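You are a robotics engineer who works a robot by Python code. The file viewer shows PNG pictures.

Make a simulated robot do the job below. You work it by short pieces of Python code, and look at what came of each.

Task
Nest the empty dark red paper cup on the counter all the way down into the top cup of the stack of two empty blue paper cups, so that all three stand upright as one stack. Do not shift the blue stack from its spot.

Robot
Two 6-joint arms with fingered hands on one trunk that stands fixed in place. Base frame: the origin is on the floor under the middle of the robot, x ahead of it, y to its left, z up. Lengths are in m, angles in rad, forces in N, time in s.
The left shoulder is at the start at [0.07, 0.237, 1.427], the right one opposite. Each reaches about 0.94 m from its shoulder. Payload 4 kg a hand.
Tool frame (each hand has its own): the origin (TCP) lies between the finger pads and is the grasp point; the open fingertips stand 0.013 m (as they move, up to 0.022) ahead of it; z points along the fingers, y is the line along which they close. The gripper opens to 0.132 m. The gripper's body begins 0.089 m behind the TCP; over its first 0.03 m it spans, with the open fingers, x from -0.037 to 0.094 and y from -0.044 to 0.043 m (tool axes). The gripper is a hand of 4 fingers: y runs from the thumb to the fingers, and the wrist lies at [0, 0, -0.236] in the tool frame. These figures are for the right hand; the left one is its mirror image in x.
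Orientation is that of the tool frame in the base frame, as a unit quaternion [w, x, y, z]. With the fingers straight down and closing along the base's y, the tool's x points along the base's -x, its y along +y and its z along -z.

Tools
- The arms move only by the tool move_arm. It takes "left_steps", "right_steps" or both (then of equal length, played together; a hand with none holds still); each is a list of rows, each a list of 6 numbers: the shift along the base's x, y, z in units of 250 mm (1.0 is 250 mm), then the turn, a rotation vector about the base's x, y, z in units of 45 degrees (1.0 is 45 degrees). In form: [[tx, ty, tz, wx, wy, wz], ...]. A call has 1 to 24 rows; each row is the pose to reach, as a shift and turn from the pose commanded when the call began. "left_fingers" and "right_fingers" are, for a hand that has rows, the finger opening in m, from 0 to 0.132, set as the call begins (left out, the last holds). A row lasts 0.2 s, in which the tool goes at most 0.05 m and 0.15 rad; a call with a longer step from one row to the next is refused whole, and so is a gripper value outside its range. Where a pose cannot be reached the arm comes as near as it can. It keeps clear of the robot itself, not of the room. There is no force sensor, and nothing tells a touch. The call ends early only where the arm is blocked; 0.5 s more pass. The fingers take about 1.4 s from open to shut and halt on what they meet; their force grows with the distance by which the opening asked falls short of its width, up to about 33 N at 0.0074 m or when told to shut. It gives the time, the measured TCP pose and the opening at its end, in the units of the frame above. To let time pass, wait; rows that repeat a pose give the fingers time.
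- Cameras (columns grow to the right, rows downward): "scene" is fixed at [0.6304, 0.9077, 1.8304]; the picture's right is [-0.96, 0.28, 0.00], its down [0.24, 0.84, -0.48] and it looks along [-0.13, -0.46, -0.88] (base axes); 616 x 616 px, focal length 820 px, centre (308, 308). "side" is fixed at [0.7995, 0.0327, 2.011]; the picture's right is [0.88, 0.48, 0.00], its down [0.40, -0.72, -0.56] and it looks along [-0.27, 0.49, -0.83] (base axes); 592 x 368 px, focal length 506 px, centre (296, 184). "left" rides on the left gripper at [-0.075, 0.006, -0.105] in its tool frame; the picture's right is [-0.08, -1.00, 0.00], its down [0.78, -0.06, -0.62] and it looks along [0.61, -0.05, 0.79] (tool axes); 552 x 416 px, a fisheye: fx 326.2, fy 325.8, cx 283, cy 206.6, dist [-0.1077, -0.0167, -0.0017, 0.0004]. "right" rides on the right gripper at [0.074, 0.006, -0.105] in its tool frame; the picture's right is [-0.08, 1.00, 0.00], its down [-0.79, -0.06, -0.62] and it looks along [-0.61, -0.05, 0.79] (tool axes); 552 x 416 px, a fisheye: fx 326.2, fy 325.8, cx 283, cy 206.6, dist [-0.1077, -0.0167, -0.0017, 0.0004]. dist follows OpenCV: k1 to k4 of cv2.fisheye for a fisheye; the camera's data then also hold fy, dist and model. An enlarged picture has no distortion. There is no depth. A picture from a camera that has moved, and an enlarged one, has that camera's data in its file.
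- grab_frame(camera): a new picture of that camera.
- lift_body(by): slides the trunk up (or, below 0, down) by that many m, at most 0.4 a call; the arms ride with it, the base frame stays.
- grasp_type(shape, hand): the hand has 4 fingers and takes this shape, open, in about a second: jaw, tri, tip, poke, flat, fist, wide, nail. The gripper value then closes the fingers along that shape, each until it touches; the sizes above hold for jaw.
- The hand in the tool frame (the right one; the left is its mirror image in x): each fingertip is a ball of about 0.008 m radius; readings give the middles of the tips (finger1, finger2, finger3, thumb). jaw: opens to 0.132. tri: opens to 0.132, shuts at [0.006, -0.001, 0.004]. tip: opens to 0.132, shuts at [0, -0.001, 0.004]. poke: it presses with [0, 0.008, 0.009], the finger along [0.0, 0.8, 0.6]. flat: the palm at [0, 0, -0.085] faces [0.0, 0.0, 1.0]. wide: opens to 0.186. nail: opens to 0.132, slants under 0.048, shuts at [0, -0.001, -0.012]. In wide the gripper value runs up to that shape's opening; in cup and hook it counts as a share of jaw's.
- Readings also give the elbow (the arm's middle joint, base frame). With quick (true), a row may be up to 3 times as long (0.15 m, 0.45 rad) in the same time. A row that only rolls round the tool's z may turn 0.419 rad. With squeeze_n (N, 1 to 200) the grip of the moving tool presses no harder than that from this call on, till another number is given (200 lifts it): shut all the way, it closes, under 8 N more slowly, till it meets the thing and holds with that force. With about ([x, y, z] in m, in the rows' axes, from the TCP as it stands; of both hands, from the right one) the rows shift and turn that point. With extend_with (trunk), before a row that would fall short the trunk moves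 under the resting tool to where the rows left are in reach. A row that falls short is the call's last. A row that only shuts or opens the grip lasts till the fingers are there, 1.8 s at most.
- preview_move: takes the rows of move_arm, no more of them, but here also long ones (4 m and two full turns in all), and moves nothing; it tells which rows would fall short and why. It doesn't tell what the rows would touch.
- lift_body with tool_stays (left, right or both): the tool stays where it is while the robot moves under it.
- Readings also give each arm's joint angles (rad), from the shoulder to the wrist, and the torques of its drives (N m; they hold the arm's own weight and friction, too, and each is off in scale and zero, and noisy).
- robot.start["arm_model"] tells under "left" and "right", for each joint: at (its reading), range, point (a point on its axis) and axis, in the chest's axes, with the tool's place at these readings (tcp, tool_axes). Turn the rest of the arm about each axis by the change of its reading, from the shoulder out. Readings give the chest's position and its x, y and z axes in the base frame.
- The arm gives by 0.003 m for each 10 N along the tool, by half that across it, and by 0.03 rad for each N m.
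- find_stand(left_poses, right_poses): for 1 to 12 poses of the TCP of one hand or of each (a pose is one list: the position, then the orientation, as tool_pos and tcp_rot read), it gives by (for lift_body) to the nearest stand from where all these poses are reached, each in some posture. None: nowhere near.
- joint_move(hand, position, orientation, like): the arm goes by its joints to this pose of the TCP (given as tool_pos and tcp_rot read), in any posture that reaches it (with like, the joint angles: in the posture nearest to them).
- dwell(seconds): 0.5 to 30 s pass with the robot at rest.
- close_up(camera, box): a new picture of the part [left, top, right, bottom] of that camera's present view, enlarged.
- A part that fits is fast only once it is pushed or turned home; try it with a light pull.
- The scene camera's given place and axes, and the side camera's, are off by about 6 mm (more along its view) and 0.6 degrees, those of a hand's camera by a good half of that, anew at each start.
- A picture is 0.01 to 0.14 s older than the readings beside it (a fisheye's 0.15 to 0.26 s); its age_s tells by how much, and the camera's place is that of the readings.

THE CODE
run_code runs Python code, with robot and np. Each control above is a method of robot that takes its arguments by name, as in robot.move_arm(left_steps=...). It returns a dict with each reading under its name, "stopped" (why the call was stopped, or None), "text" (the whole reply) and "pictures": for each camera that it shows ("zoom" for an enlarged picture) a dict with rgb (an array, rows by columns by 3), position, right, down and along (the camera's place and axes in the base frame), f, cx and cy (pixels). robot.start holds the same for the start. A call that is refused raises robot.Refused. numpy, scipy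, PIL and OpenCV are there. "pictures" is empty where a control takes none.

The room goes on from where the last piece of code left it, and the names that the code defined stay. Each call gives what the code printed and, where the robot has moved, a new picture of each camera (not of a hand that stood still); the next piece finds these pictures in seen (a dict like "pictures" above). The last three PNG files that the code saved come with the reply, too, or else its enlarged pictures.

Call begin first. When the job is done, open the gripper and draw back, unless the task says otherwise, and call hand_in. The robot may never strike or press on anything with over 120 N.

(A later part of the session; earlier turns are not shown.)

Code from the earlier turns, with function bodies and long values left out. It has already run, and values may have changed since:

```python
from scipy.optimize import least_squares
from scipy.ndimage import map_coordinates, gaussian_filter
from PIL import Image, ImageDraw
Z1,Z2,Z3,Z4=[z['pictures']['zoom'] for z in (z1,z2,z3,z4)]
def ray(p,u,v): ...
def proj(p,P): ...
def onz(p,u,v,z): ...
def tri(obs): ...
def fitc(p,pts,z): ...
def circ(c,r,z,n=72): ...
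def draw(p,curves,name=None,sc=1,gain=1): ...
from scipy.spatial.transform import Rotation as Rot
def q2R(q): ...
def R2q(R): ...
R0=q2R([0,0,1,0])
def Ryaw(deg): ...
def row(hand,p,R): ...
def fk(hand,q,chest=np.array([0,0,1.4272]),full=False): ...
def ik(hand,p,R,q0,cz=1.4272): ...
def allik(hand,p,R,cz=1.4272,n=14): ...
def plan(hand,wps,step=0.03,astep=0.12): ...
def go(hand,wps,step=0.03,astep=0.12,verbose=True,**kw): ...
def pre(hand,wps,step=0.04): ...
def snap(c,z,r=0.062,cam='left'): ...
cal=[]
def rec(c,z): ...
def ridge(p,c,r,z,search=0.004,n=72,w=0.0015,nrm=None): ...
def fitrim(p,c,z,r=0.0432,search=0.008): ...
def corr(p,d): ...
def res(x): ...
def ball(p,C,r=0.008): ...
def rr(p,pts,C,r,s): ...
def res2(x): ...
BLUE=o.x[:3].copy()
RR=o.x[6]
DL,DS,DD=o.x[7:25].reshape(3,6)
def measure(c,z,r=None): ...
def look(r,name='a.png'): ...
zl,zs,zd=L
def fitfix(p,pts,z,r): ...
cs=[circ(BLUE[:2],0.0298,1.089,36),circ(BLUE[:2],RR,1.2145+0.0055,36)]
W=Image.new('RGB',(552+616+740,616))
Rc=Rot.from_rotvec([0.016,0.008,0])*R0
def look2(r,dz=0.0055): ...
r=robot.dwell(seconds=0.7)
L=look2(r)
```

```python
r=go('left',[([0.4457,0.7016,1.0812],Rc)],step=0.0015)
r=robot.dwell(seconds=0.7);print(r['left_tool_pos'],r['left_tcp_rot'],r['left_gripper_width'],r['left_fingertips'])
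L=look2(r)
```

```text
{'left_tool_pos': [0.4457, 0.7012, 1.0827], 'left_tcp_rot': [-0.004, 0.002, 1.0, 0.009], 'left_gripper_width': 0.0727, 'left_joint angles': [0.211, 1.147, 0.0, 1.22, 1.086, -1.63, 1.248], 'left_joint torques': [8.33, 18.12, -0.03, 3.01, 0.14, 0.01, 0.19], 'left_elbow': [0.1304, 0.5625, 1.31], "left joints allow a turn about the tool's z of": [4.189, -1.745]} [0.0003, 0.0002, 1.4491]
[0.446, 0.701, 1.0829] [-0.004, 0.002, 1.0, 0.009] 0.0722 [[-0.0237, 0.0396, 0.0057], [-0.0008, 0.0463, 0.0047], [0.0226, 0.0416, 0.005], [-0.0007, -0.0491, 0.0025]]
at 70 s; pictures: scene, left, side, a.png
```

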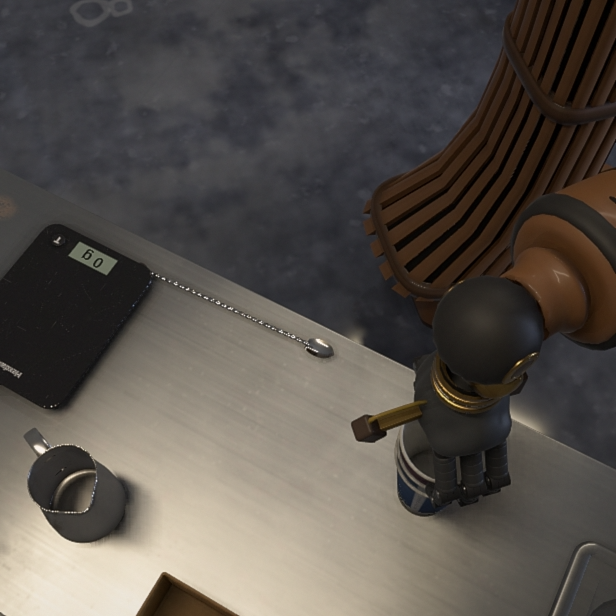

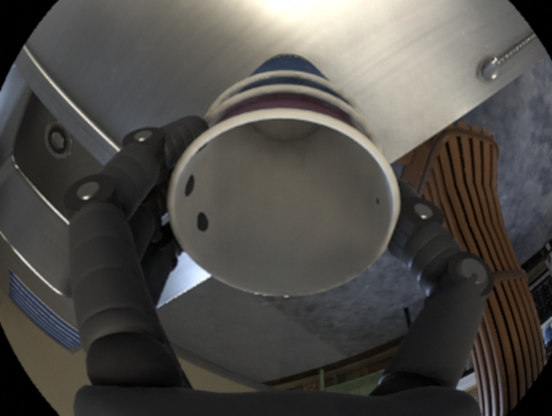

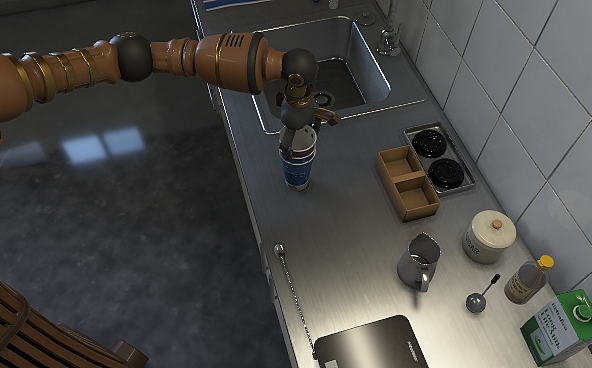

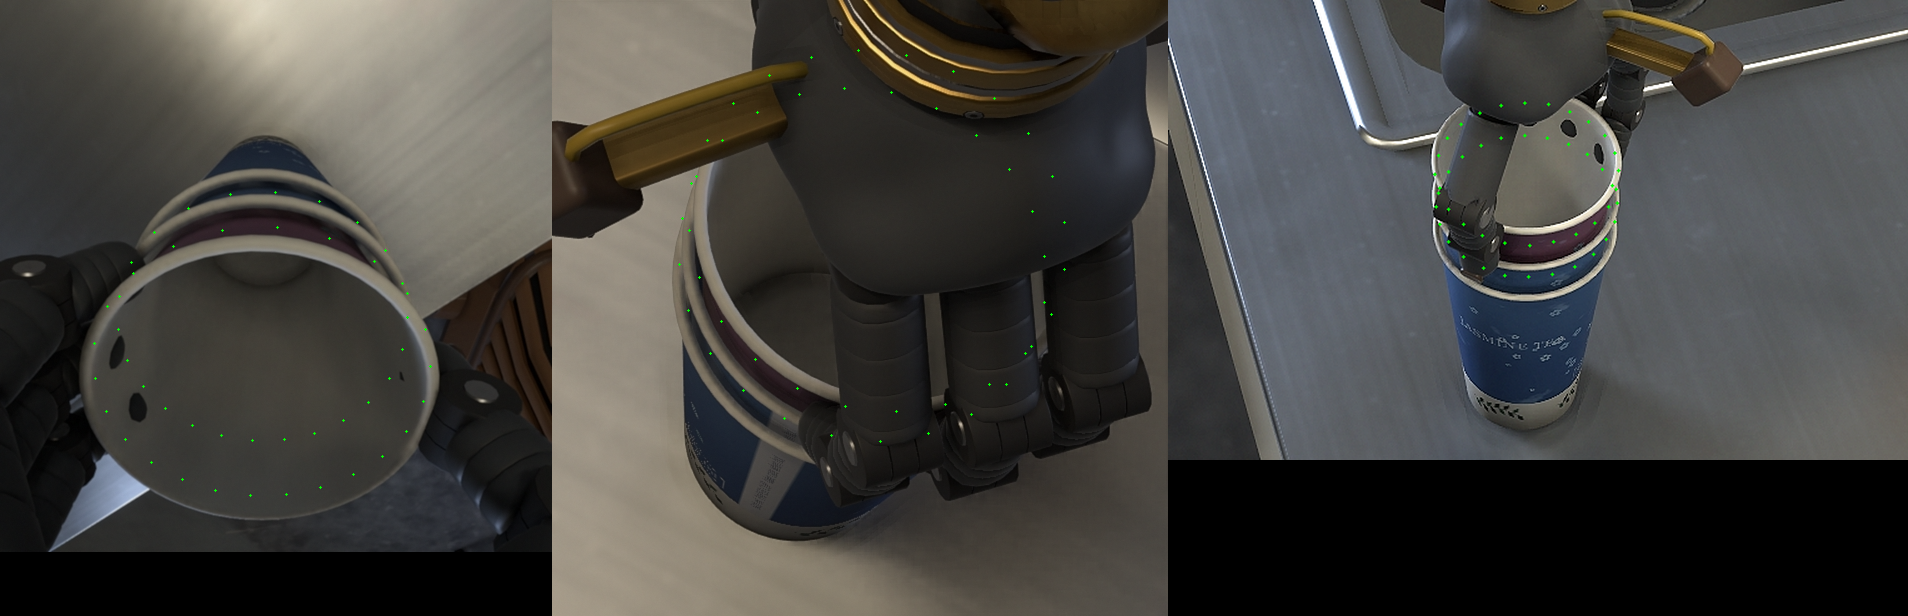

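```python
r=robot.move_arm(left_steps=[[0]*6]*8,left_fingers=0.11)
r=robot.dwell(seconds=1.5);print(r['left_tool_pos'],r['left_tcp_rot'],r['left_gripper_width'],r['left_fingertips'])
L=look2(r,dz=BLUE[2]+0.019-r['left_tool_pos'][2])
```

```text
[0.4461, 0.7012, 1.0823] [-0.004, 0.002, 1.0, 0.009] 0.1099 [[-0.0234, 0.0621, 0.0061], [-0.0002, 0.0629, 0.005], [0.0239, 0.0627, 0.0042], [0.0005, -0.0638, 0.0039]]
at 74 s; pictures: scene, left, side, a.png
```

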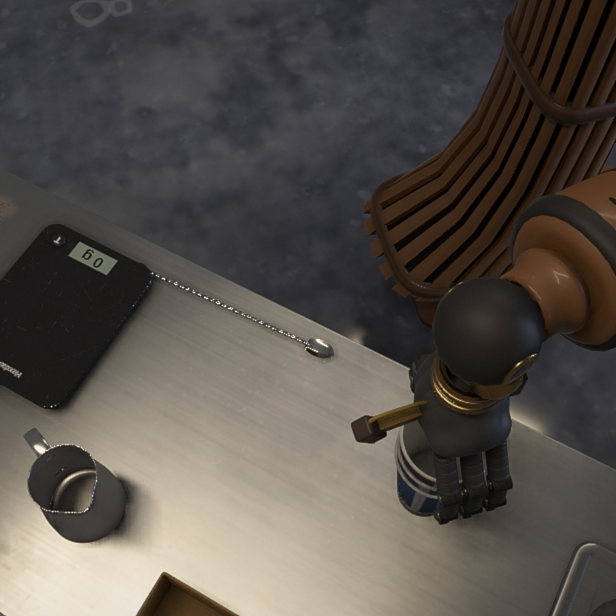

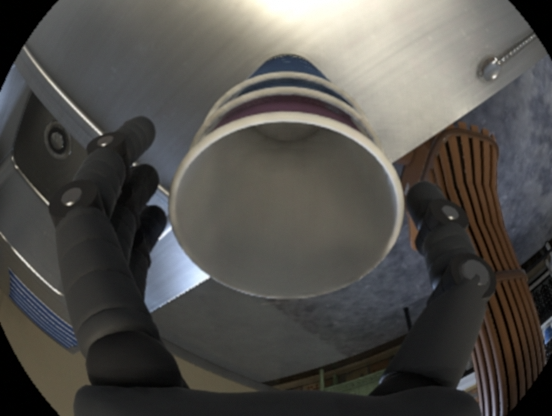

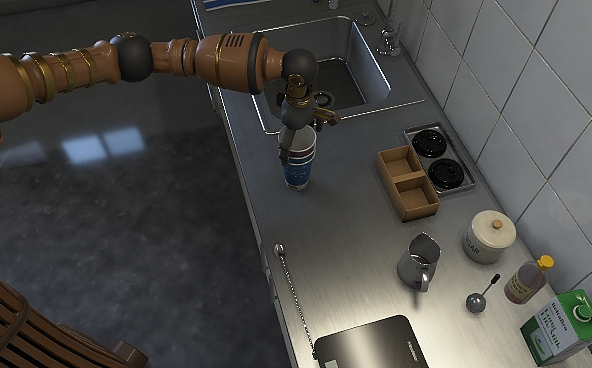

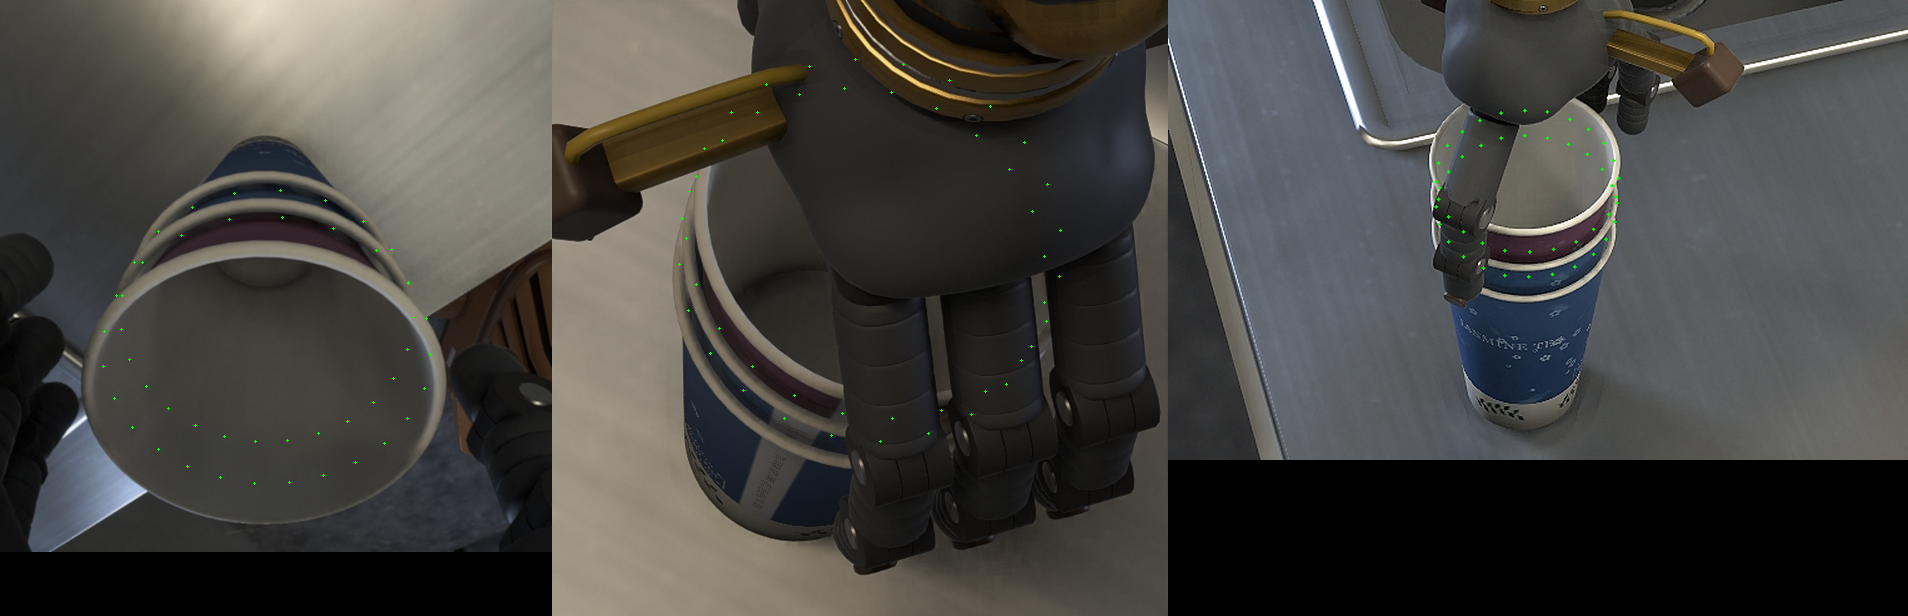

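```python
r=robot.move_arm(left_steps=[[0]*6]*4,left_fingers=0.13)
r=go('left',[([0.4457,0.7016,1.15],R0),([0.50,0.71,1.17],R0),([0.57,0.68,1.15],R0)],step=0.015)
r=robot.dwell(seconds=1.0)
def views3():
    p,zl=snap(BLUE[:2],1.06,0.07);zl=corr(zl,DL)
    zs=corr(robot.close_up(camera='scene',box=[365,385,515,535])['pictures']['zoom'],DS)
    zd=corr(robot.close_up(camera='side',box=[230,112,370,199])['pictures']['zoom'],DD)
    W=Image.new('RGB',(552+616+592,616));W.paste(draw(zl,[]),(0,0));W.paste(draw(zs,[]),(552,0));W.paste(draw(zd,[],gain=1.3),(1168,0));W.save('a.png')
    return zl,zs,zd
V=views3()
```

```text
{'left_tool_pos': [0.5713, 0.6788, 1.1506], 'left_tcp_rot': [-0.002, 0.002, 1.0, 0.0], 'left_gripper_width': 0.1302, 'left_joint angles': [0.929, 0.791, 0.0, 0.78, 0.454, -1.841, 1.018], 'left_joint torques': [16.42, 9.35, 0.14, 6.94, 0.21, 0.15, 0.23], 'left_elbow': [0.2896, 0.4908, 1.3247], "left joints allow a turn about the tool's z of": [4.014, -1.92]} [0.0019, 0.0003, 1.4502]
at 80 s; pictures: scene, left, side, a.png
```

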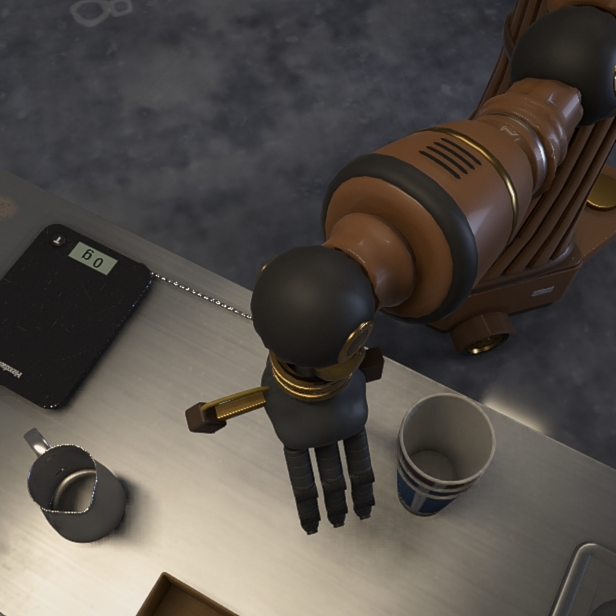

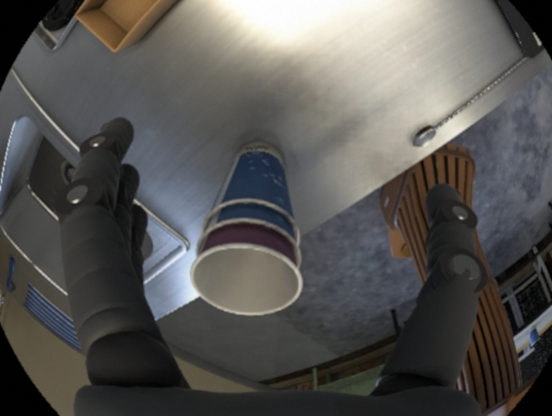

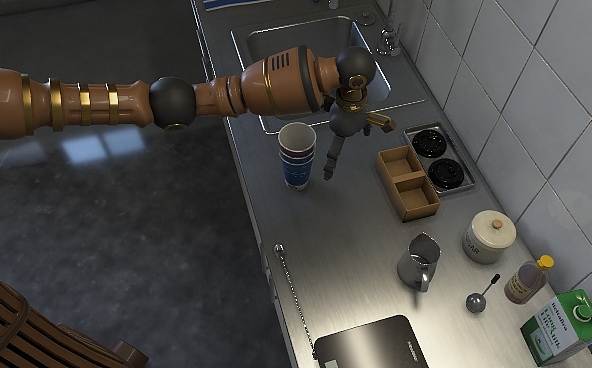

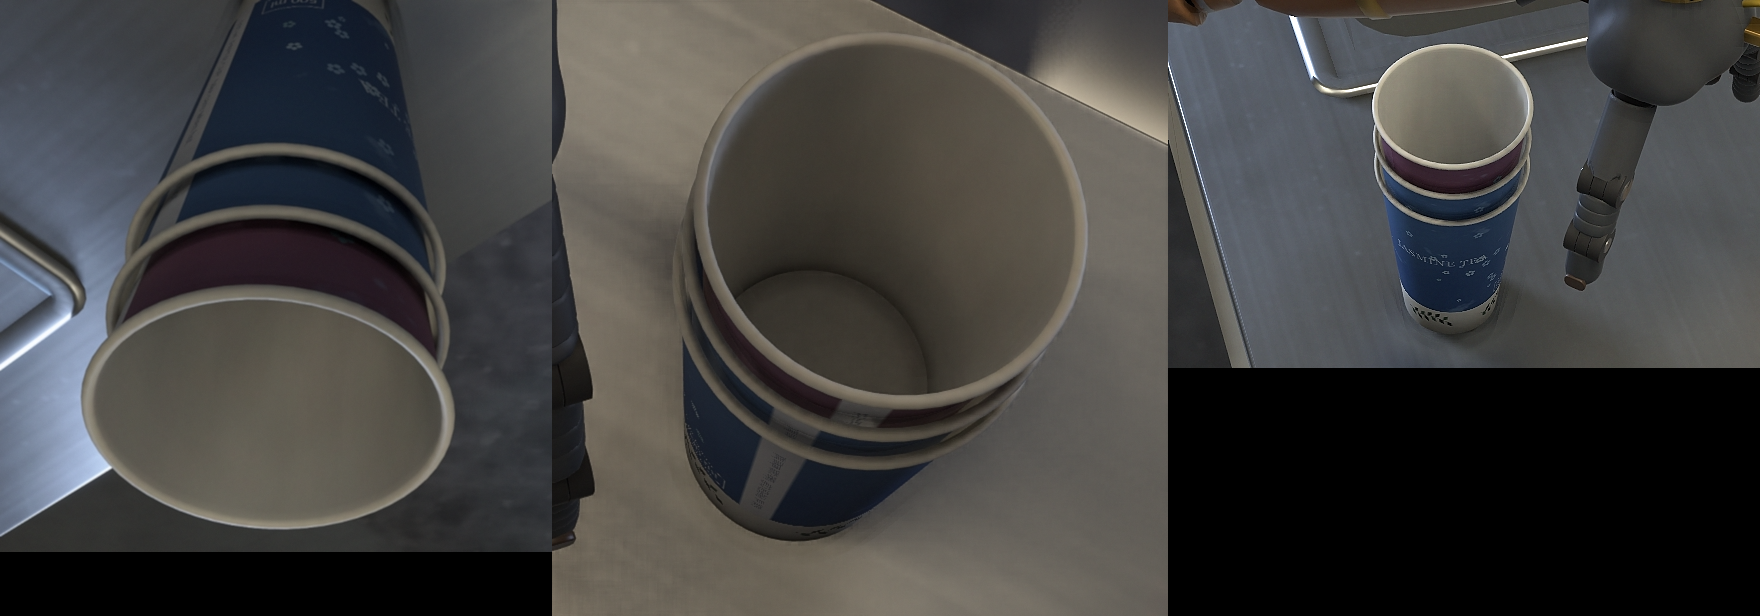

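```python
def stackfit(V,guess):
    z=np.array(guess,float);c=np.tile(BLUE[:2]+[-0.002,0.001],(3,1))
    for it,s in enumerate((0.004,0.002,0.0012)):
        for k in range(3):
            obs=[]
            for p in V:
                pts=ridge(p,c[k],RR,z[k],s,n=120)
                if k<2 and len(pts):
                    Q=np.array([onz(p,u,v,z[k])[:2] for u,v in pts])-c[k];d=p['position'][:2]-c[k];d/=np.linalg.norm(d)
                    pts=pts[(Q@d)/RR>0.45]
                obs.append((p,pts))
            def f(a):
                return np.concatenate([np.hypot(*(np.array([onz(p,u,v,a[2])[:2] for u,v in pts])-a[:2]).T)-RR for p,pts in obs if len(pts)])
            o=least_squares(f,[*c[k],z[k]],loss='cauchy',f_scale=0.0005);c[k]=o.x[:2];z[k]=o.x[2]
            if it==2: print(k,np.round(o.x,4),[len(p) for _,p in obs],np.round(np.median(np.abs(o.fun)),5))
    print('pitches',np.round(np.diff(z),4));return c,z
def front(p,uvs,c):
    out=[]
    for uv in uvs:
        zs=np.arange(1.02,1.12,0.0001);d=p['position'][:2]-c;d/=np.linalg.norm(d)
        Q=np.array([onz(p,*uv,z)[:2]-c for z in zs]);e=np.abs(np.hypot(*Q.T)-RR)+(Q@d<0);out.append(zs[np.argmin(e)])
    return np.round(out,4),np.round(np.diff(out),4)
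c,z=stackfit(V,[1.045,1.069,1.096])
print(front(V[0],[(275,150),(272,213),(262,292)],c[2]))
```

```text
0 [0.4447 0.7022 1.0442] [41, 33, 42] 0.00021
1 [0.4448 0.7024 1.0687] [41, 40, 42] 0.00019
2 [0.4442 0.7028 1.0952] [111, 113, 118] 0.0003
pitches [0.0245 0.0265]
(array([1.0432, 1.0681, 1.0944]), array([0.0249, 0.0263]))
at 80 s; pictures: none, as the robot has not moved
```

```python
r=go('left',[[0.51,0.71,1.165],[0.4436,0.7024,1.15]],step=0.02,left_fingers=0.066,squeeze_n=8)
r=robot.dwell(seconds=0.8)
r=go('left',[[0.4436,0.7024,1.115]],step=0.005)
r=robot.dwell(seconds=0.7);print(r['left_tool_pos'],r['left_tcp_rot'],r['left_gripper_width'],r['left_fingertips'],r['left_joint torques'])
def tips(r,c=np.array([0.4443,0.7027])):
    T=np.array(r['left_tool_pos'])+q2R(r['left_tcp_rot']).apply(r['left_fingertips'])
    return np.round(np.hypot(*(T[:,:2]-c).T),4),np.round(T[:,2],4)
print(tips(r))
def look3():
    zl=corr(robot.close_up(camera='left',box=[150,20,430,300])['pictures']['zoom'],DL)
    zs=corr(robot.close_up(camera='scene',box=[365,385,515,535])['pictures']['zoom'],DS)
    zd=corr(robot.close_up(camera='side',box=[230,112,370,199])['pictures']['zoom'],DD)
    W=Image.new('RGB',(552+616+740,616));W.paste(draw(zl,[]),(0,0));W.paste(draw(zs,[]),(552,0));W.paste(draw(zd,[],gain=1.4).resize((740,460),Image.LANCZOS),(1168,0));W.save('a.png')
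    return zl,zs,zd
V=look3();c,z=stackfit(V,z)
```

```text
{'left_tool_pos': [0.4457, 0.7015, 1.1503], 'left_tcp_rot': [-0.001, 0.002, 1.0, 0.0], 'left_gripper_width': 0.0656, 'left_joint angles': [0.243, 1.257, 0.0, 1.274, 1.199, -1.716, 1.283], 'left_joint torques': [8.91, 19.61, -0.84, 2.68, 0.0, 0.08, 0.09], 'left_elbow': [0.1275, 0.577, 1.3488], "left joints allow a turn about the tool's z of": [4.189, -1.571]} [0.0013, 0.001, 1.4497]
{'left_tool_pos': [0.4436, 0.7026, 1.1143], 'left_tcp_rot': [-0.001, 0.002, 1.0, -0.001], 'left_gripper_width': 0.0662, 'left_joint angles': [0.215, 1.21, 0.0, 1.246, 1.161, -1.665, 1.264], 'left_joint torques': [7.94, 19.42, -0.05, 3.83, 0.13, 0.16, 0.24], 'left_elbow': [0.1302, 0.5719, 1.3338], "left joints allow a turn about the tool's z of": [4.189, -1.745]} [0.0005, 0.0013, 1.4493]
[0.4436, 0.7026, 1.1145] [-0.001, 0.002, 1.0, 0.0] 0.0662 [[-0.0228, 0.0414, 0.0047], [0.0002, 0.0406, 0.0053], [0.023, 0.0411, 0.0053], [-0.0003, -0.0432, 0.0041]] [8.86, 20.07, -0.11, 2.91, 0.12, 0.11, 0.16]
(array([0.0468, 0.0405, 0.0474, 0.0433]), array([1.1098, 1.1092, 1.1092, 1.1104]))
0 [0.4451 0.7018 1.0453] [31, 26, 42] 0.0002
1 [0.4452 0.7017 1.0702] [31, 26, 42] 0.00018
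2 [0.4449 0.7013 1.0971] [81, 42, 75] 0.00017
pitches [0.0249 0.0269]
at 86 s; pictures: scene, left, side, a.png
```

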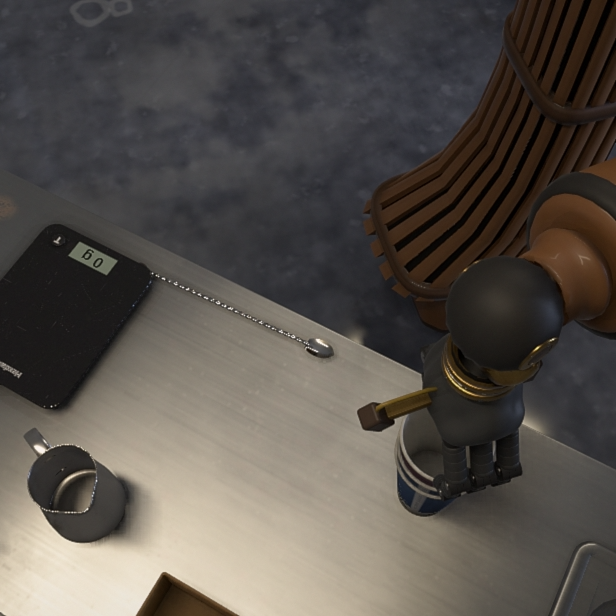

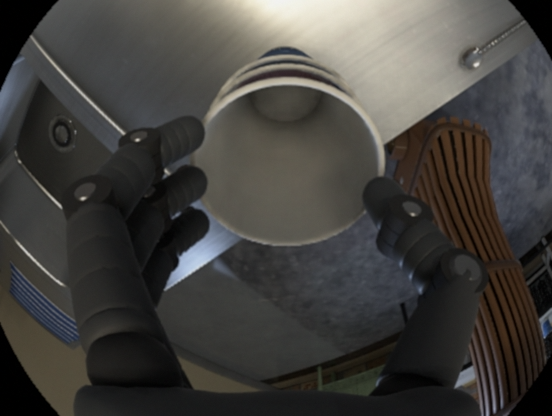

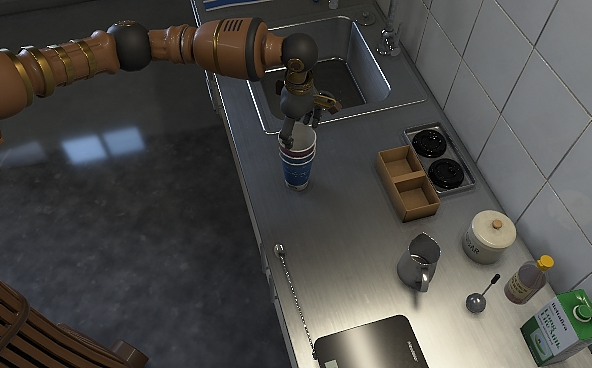

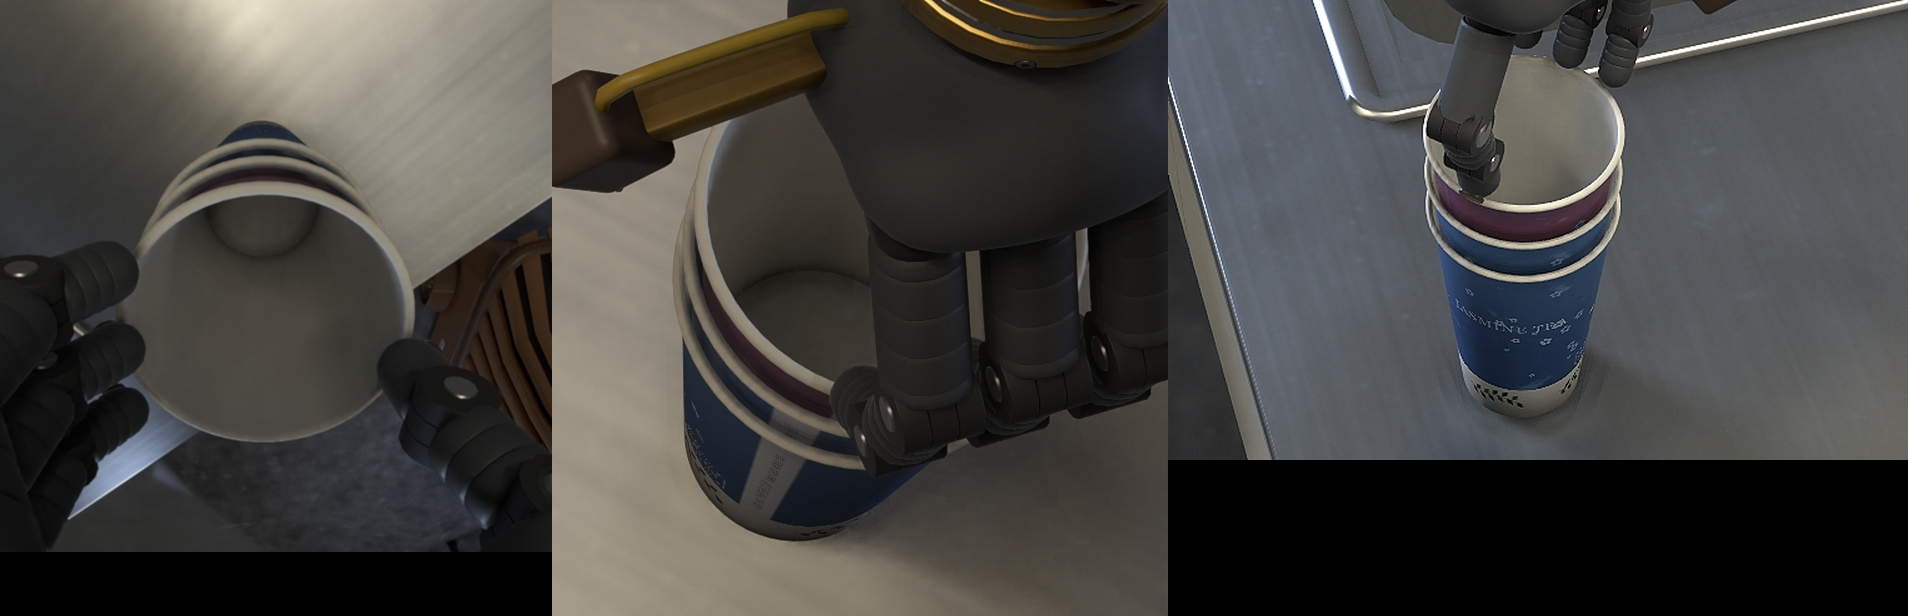

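```python
def press(zt,xy=(0.4445,0.7014)):
    global V,c,z
    go('left',[[*xy,zt]],step=0.0012,verbose=False)
    r=robot.dwell(seconds=0.7);print('cmd',zt,r['left_tool_pos'],r['left_tcp_rot'],r['left_gripper_width'],r['left_fingertips'],r['left_joint torques'])
    print(tips(r,c[2]))
    V=look3();c,z=stackfit(V,z);return r
r=press(1.107)
```

```text
cmd 1.107 [0.4443, 0.7001, 1.1122] [-0.001, 0.002, 1.0, -0.001] 0.0668 [[-0.0228, 0.0414, 0.0047], [0.0002, 0.0422, 0.0048], [0.023, 0.0411, 0.0053], [-0.0003, -0.0432, 0.0041]] [5.51, 15.76, -0.68, 1.9, 0.1, 0.19, 0.16]
(array([0.0459, 0.041 , 0.0463, 0.0444]), array([1.1074, 1.1073, 1.1069, 1.1082]))
0 [0.4457 0.7013 1.0442] [0, 6, 4] 0.00018
1 [0.4416 0.7011 1.0693] [25, 0, 5] 0.00037
2 [0.4428 0.7022 1.0955] [26, 15, 6] 0.00035
pitches [0.0251 0.0262]
at 90 s; pictures: scene, left, side, a.png
```

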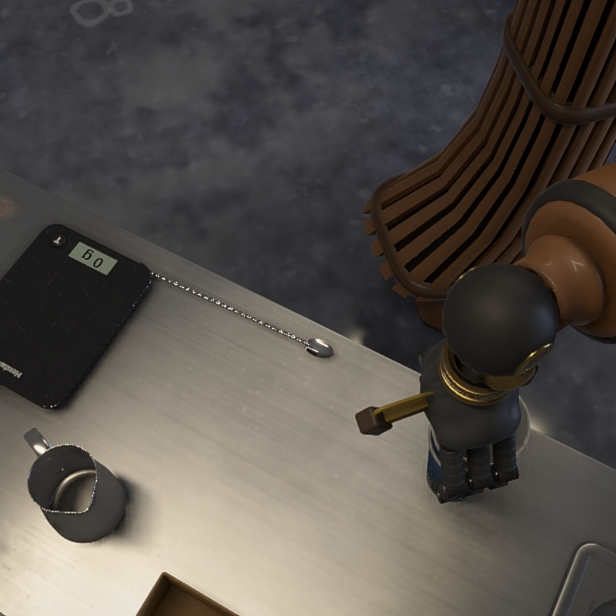

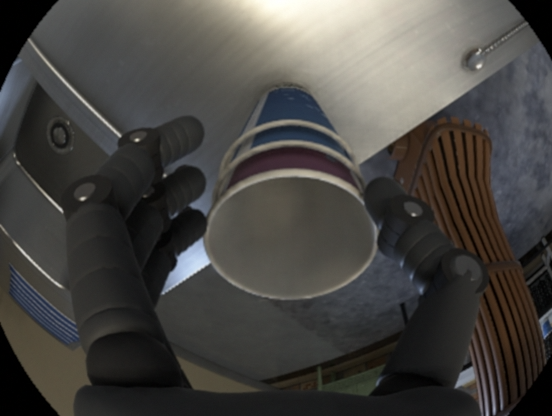

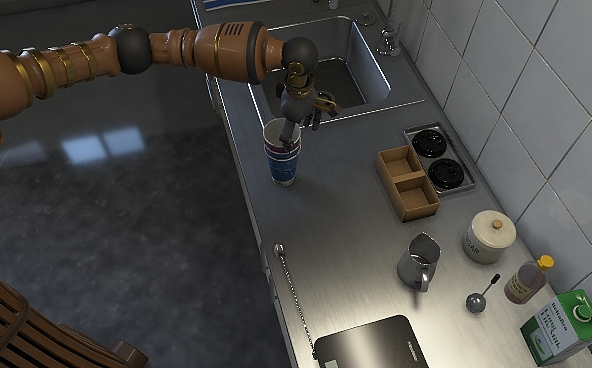

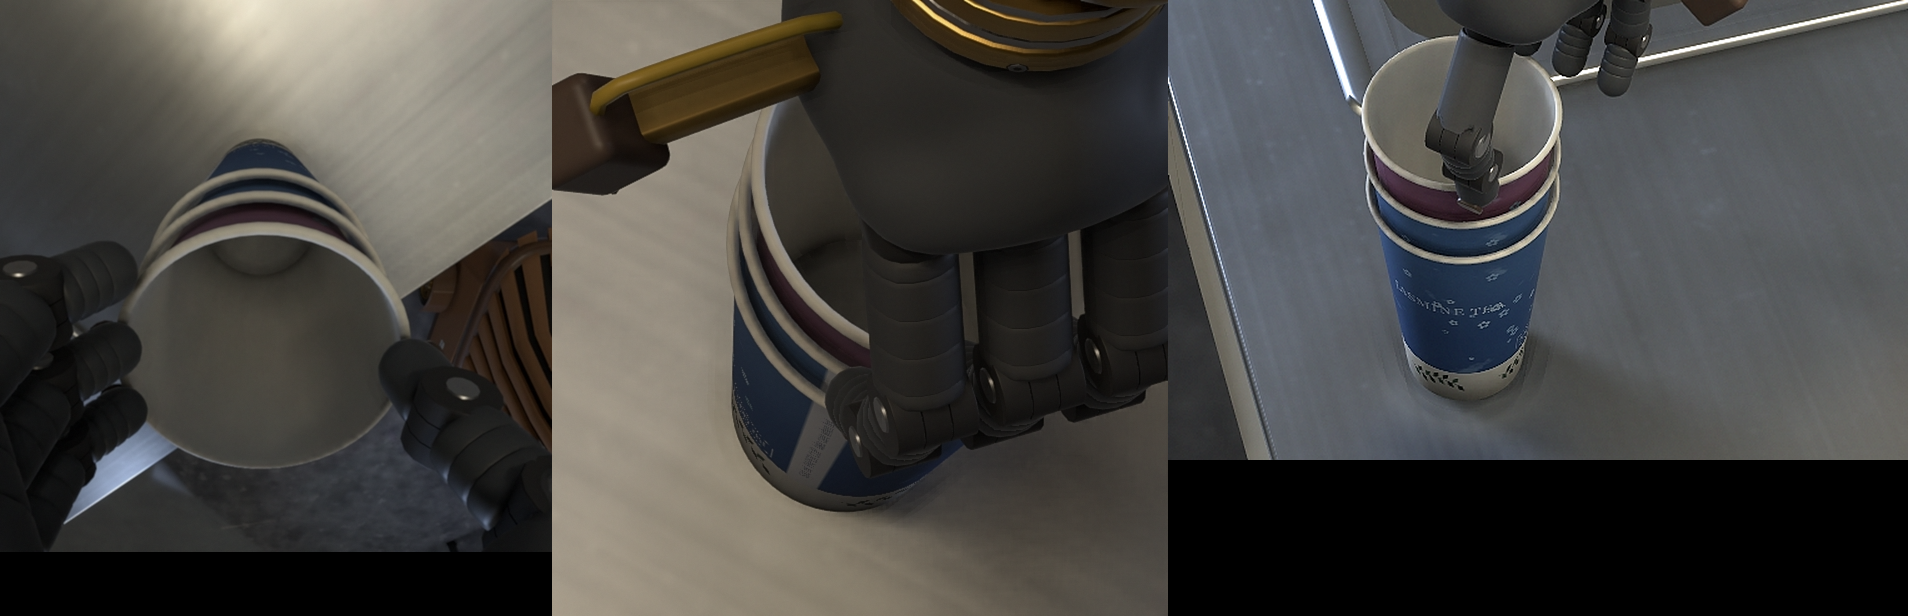

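```python
def grabz():
    zl=corr(robot.close_up(camera='left',box=[150,50,430,330])['pictures']['zoom'],DL)
    zs=corr(robot.close_up(camera='scene',box=[385,365,555,535])['pictures']['zoom'],DS)
    zd=corr(robot.close_up(camera='side',box=[220,108,360,195])['pictures']['zoom'],DD)
    return zl,zs,zd
def show(V,name='a.png',cs=[]):
    W=Image.new('RGB',(552+616+740,616));W.paste(draw(V[0],cs),(0,0));W.paste(draw(V[1],cs),(552,0));W.paste(draw(V[2],cs,gain=1.4).resize((740,460),Image.LANCZOS),(1168,0));W.save(name)
Va=grabz()
r=robot.dwell(seconds=0.5);print(r['clock'],r['left_tool_pos'],r['left_tcp_rot'],r['left_gripper_width'],r['left_fingertips'],r['left_joint torques'])
Vb=grabz()
show(Va,'a.png');show(Vb,'b.png')
```

```text
90.8 [0.4452, 0.7013, 1.1057] [-0.001, 0.002, 1.0, 0.0] 0.0663 [[-0.0228, 0.0414, 0.0047], [-0.0012, 0.0411, 0.0046], [0.023, 0.0411, 0.0053], [-0.0003, -0.0432, 0.0041]] [8.37, 20.03, 0.04, 3.73, 0.12, 0.1, 0.16]
at 91 s; pictures: scene, side, a.png, b.png
```

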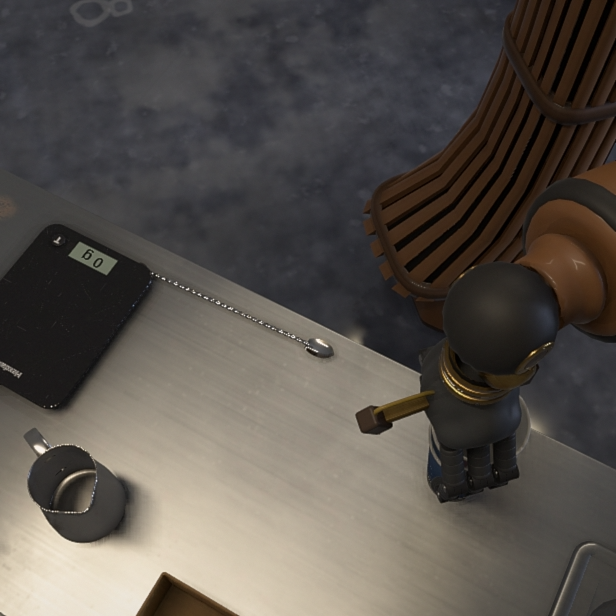

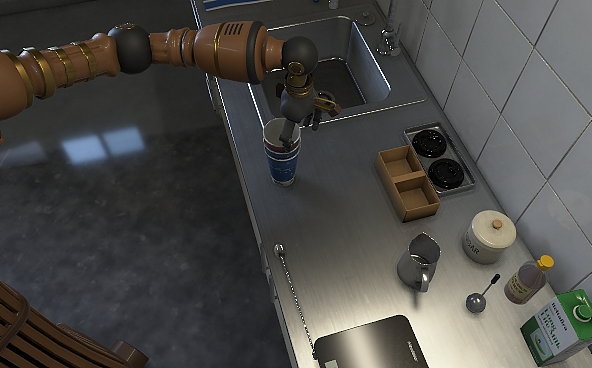

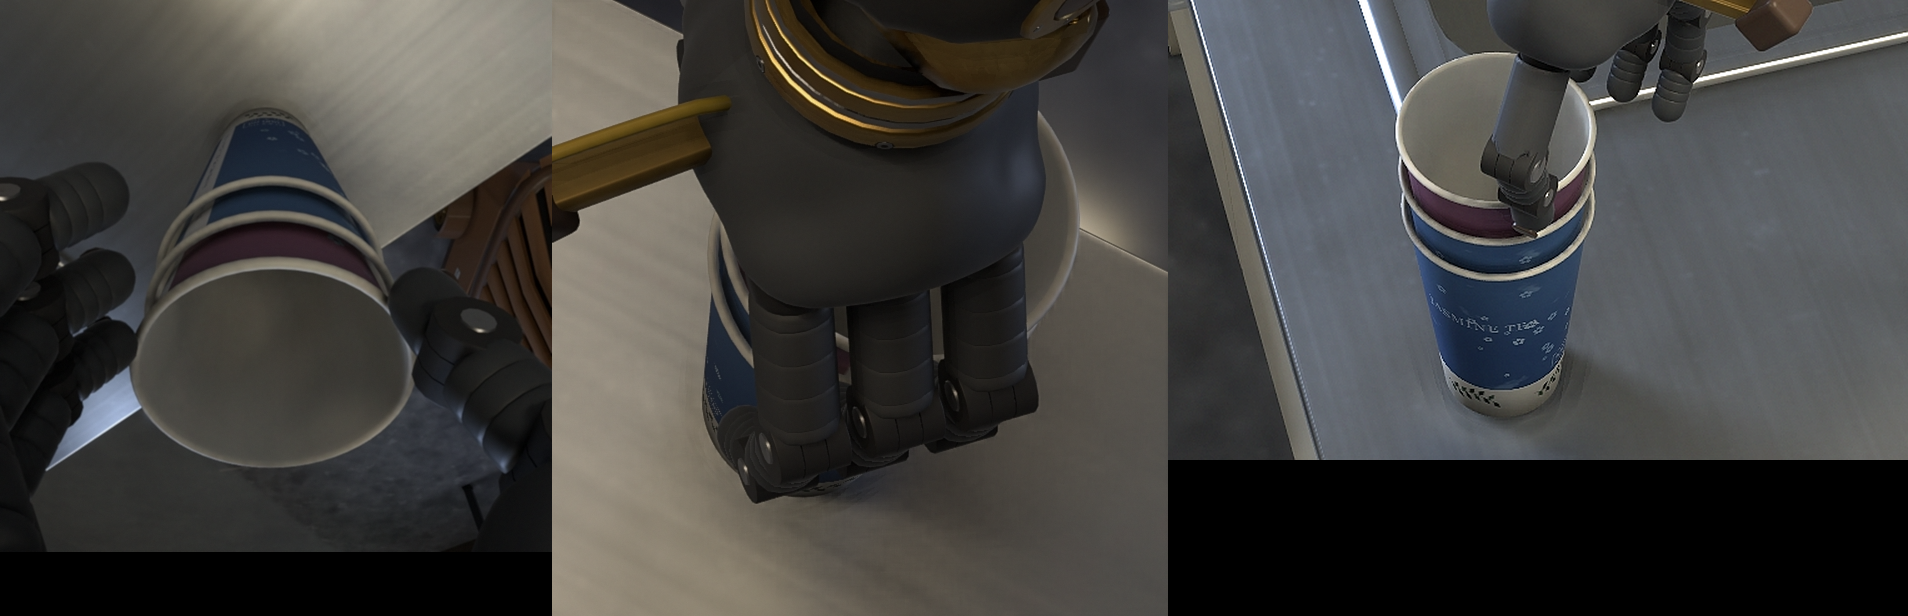

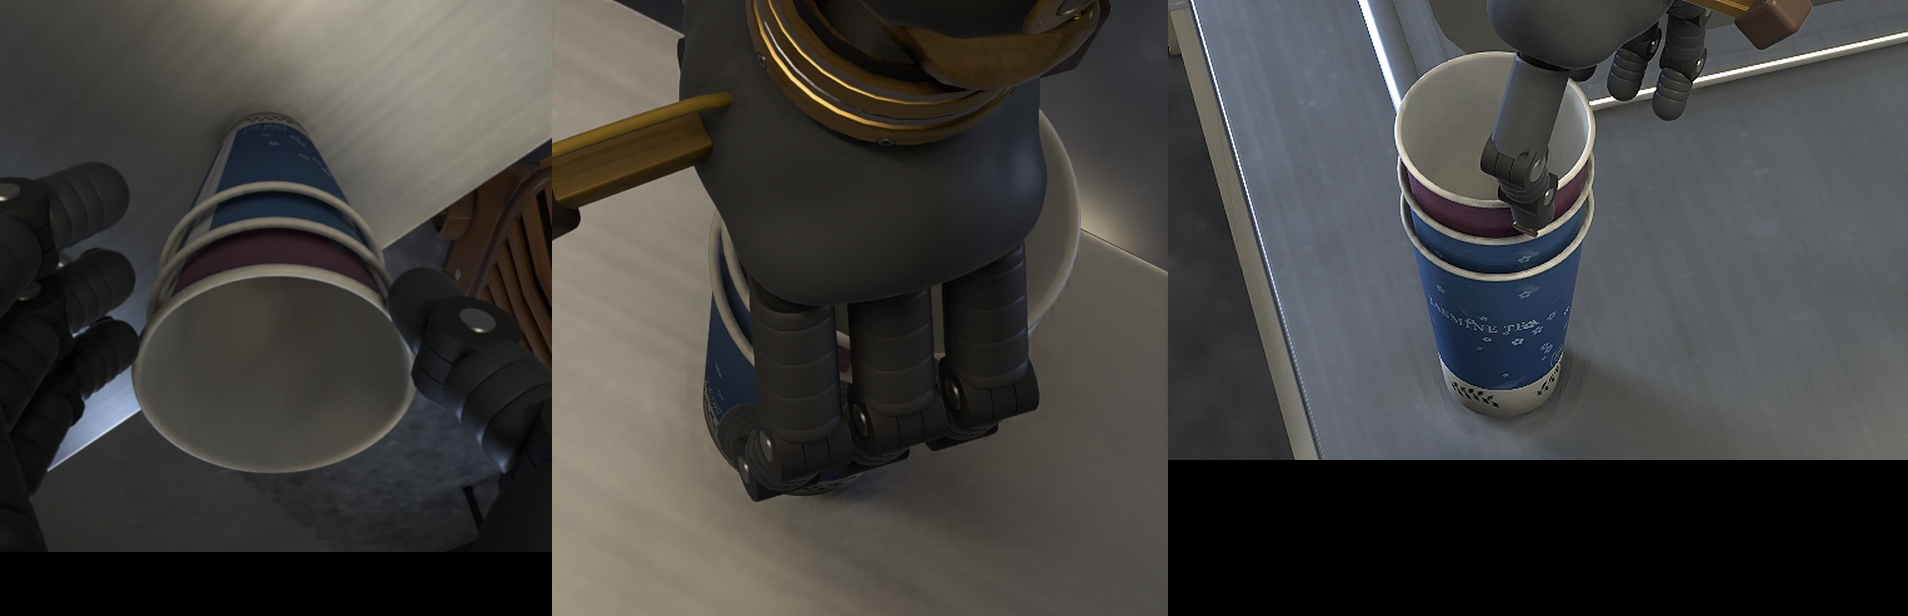

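```python
r=go('left',[[0.4445,0.7014,1.16]],step=0.008)
r=go('left',[[0.50,0.71,1.17],[0.55,0.69,1.15]],step=0.015,left_fingers=0.125)
r=robot.dwell(seconds=0.7)
def stackfit(V,c,z,ss=(0.005,0.002,0.0012)):
    z=np.array(z,float);c=np.array(c,float)*np.ones((3,1))
    for it,s in enumerate(ss):
        for k in (2,1,0):
            obs=[]
            for p in V:
                pts=ridge(p,c[k],RR,z[k],s,n=90)
                if k<2 and len(pts):
                    Q=np.array([onz(p,u,v,z[k])[:2] for u,v in pts])-c[k];d=p['position'][:2]-c[k];d/=np.linalg.norm(d)
                    pts=pts[(Q@d)/RR>0.45]
                if len(pts): obs.append((p['position'],np.array([ray(p,u,v) for u,v in pts])))
            def f(a):
                return np.concatenate([np.hypot(*((o+d*((a[2]-o[2])/d[:,2])[:,None])[:,:2]-a[:2]).T)-RR for o,d in obs])
            o=least_squares(f,[*c[k],z[k]],loss='cauchy',f_scale=0.0005);c[k]=o.x[:2];z[k]=o.x[2]
            if it==0 and k==2: c[:]=c[2]
            if it==len(ss)-1: print(k,np.round(o.x,4),[len(p) for _,p in obs],np.round(np.median(np.abs(o.fun)),5))
    print('pitches',np.round(np.diff(z),4));return c,z
p,zl=snap((0.408,0.699),1.06,0.07);zl=corr(zl,DL)
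V=(zl,*grabz()[1:])
c,z=stackfit(V,(0.408,0.699),[1.045,1.069,1.095])
show(V,cs=[circ(c[k],RR,z[k],20) for k in range(3)])
```

```text
{'left_tool_pos': [0.4451, 0.7015, 1.1609], 'left_tcp_rot': [-0.001, 0.002, 1.0, 0.0], 'left_gripper_width': 0.0662, 'left_joint angles': [0.262, 1.262, 0.0, 1.276, 1.199, -1.737, 1.283], 'left_joint torques': [8.93, 19.18, -0.27, 3.28, 0.07, 0.02, -0.03], 'left_elbow': [0.1287, 0.5794, 1.3529], "left joints allow a turn about the tool's z of": [4.189, -1.571]} [0.0005, -0.0002, 1.4496]
{'left_tool_pos': [0.5511, 0.69, 1.1508], 'left_tcp_rot': [-0.001, 0.002, 1.0, 0.0], 'left_gripper_width': 0.1253, 'left_joint angles': [0.855, 0.843, 0.0, 0.853, 0.532, -1.859, 1.03], 'left_joint torques': [14.8, 11.86, -0.29, 7.38, 0.24, 0.16, 0.24], 'left_elbow': [0.2679, 0.5049, 1.3168], "left joints allow a turn about the tool's z of": [4.014, -1.92]} [-0.0001, -0.0001, 1.4496]
2 [0.4066 0.6953 1.0996] [89, 89, 87] 0.00034
1 [0.4068 0.6953 1.0724] [31, 32, 32] 0.00033
0 [0.4068 0.6953 1.0455] [31, 24, 32] 0.00032
pitches [0.0269 0.0273]
at 96 s; pictures: scene, left, side, a.png
```

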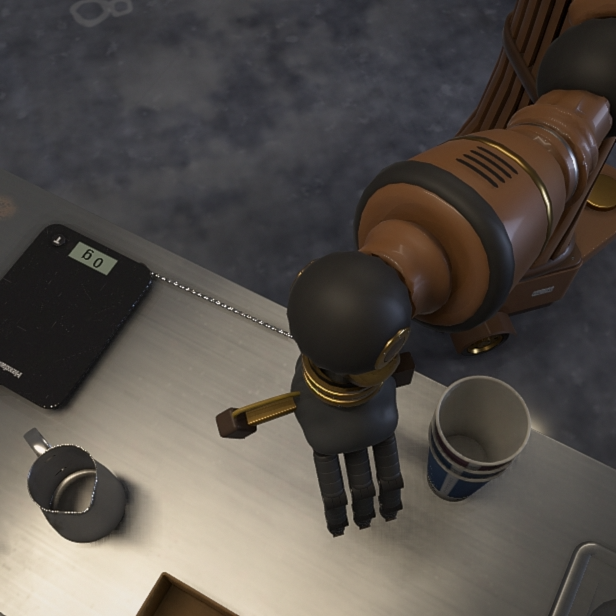

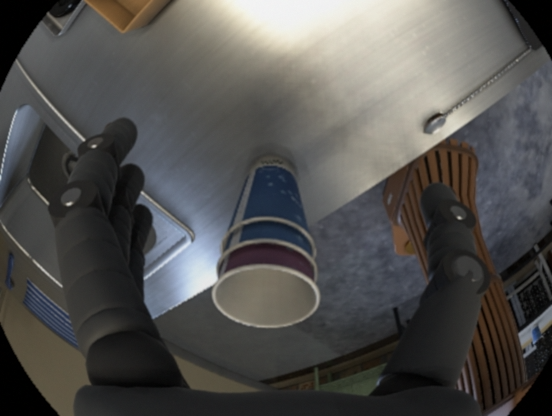

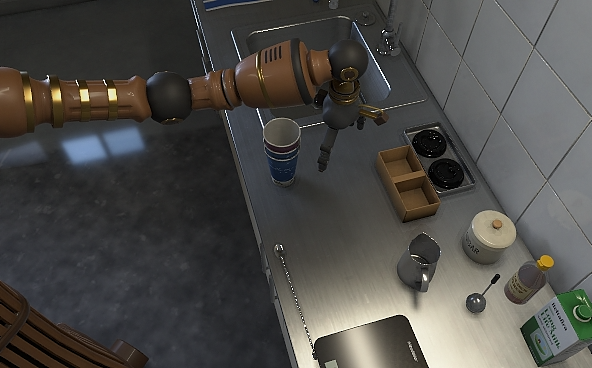

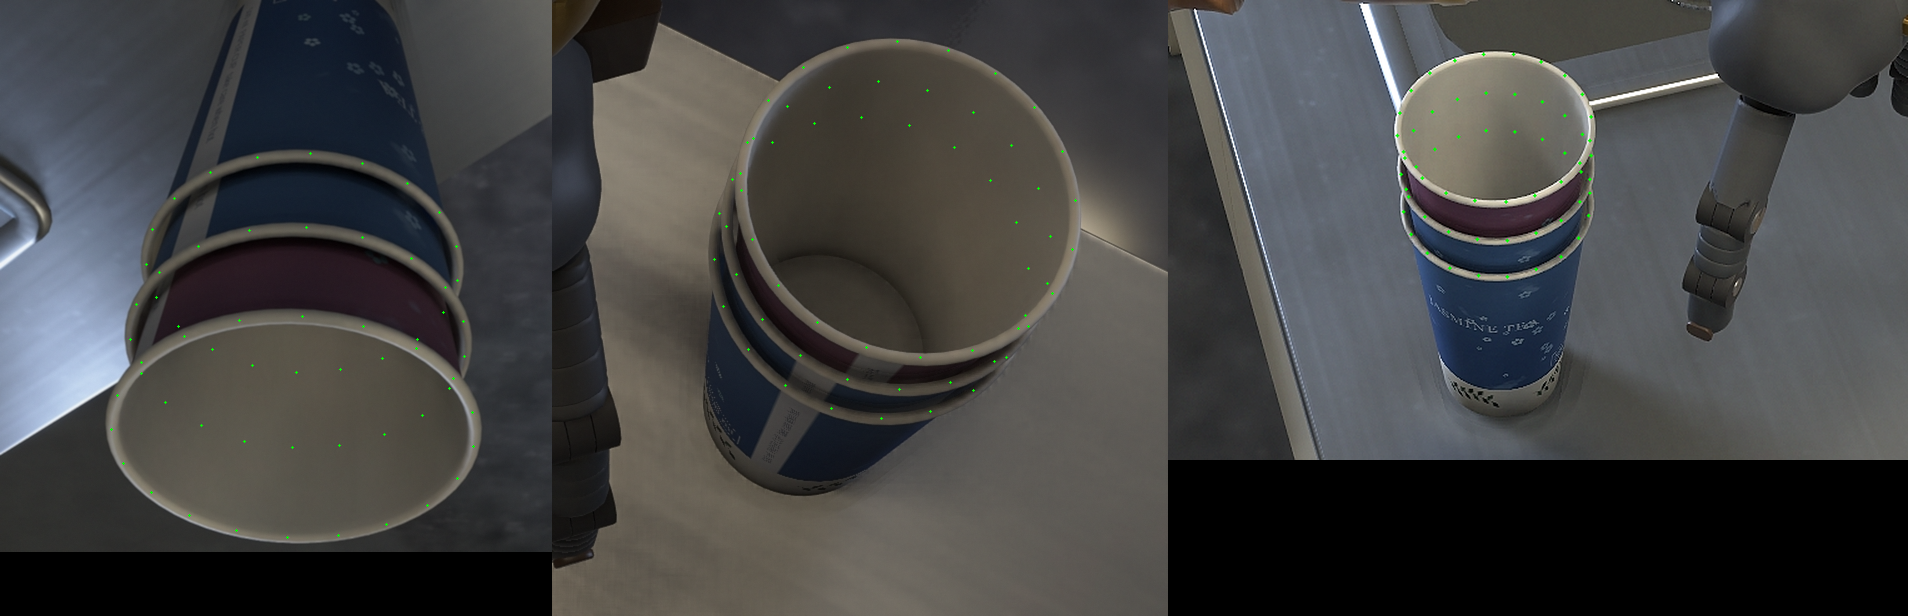

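```python
def unwrap(p,c,zr,h0=0.003,h1=0.018,a0=-20,a1=140,da=0.2):
    A=np.radians(np.arange(a0,a1,da));H=np.arange(h0,h1,0.00025)
    AA,HH=np.meshgrid(A,H);rad=0.0420-0.091*HH
    P=np.stack([c[0]+rad*np.cos(AA),c[1]+rad*np.sin(AA),zr-HH],-1).reshape(-1,3)
    q=proj(p,P)-0.5
    im=np.stack([map_coordinates(p['rgb'][...,k].astype(float),[q[:,1],q[:,0]],order=1).reshape(AA.shape) for k in range(3)],-1)
    return im
def sheet(items,name='a.png',a0=-20,a1=140):
    rows=[np.clip(unwrap(p,c,z,a0=a0,a1=a1,da=0.1)*2,0,255).astype(np.uint8) for _,p,c,z in items]
    W=Image.new('RGB',(rows[0].shape[1],len(rows)*80));d=ImageDraw.Draw(W)
    for i,(rw,it) in enumerate(zip(rows,items)):
        W.paste(Image.fromarray(rw),(0,i*80+18));d.text((2,i*80+20),it[0],fill=(255,255,0))
        for a in range(a0,a1,10): d.line([(a-a0)*10,i*80+10,(a-a0)*10,i*80+18],fill='white');d.text(((a-a0)*10+2,i*80+2),str(a),fill='white')
    W.save(name)
h5=corr(cal[5]['z'],DL);c5=fitc(h5,cal[5]['pts'],BLUE[2])[0][:2]
sheet([('start top hand',h5,c5,BLUE[2]),('start low hand',h5,c5,BLUE[2]-0.019),('start top scene',corr(Z2,DS),BLUE[:2],BLUE[2]),('start low scene',corr(Z2,DS),BLUE[:2],BLUE[2]-0.019)]+
 [(f'now {k} hand',V[0],c[k],z[k]) for k in (2,1,0)]+[(f'now {k} scene',V[1],c[k],z[k]) for k in (2,1,0)])
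```

```text
at 96 s; pictures: a.png
```

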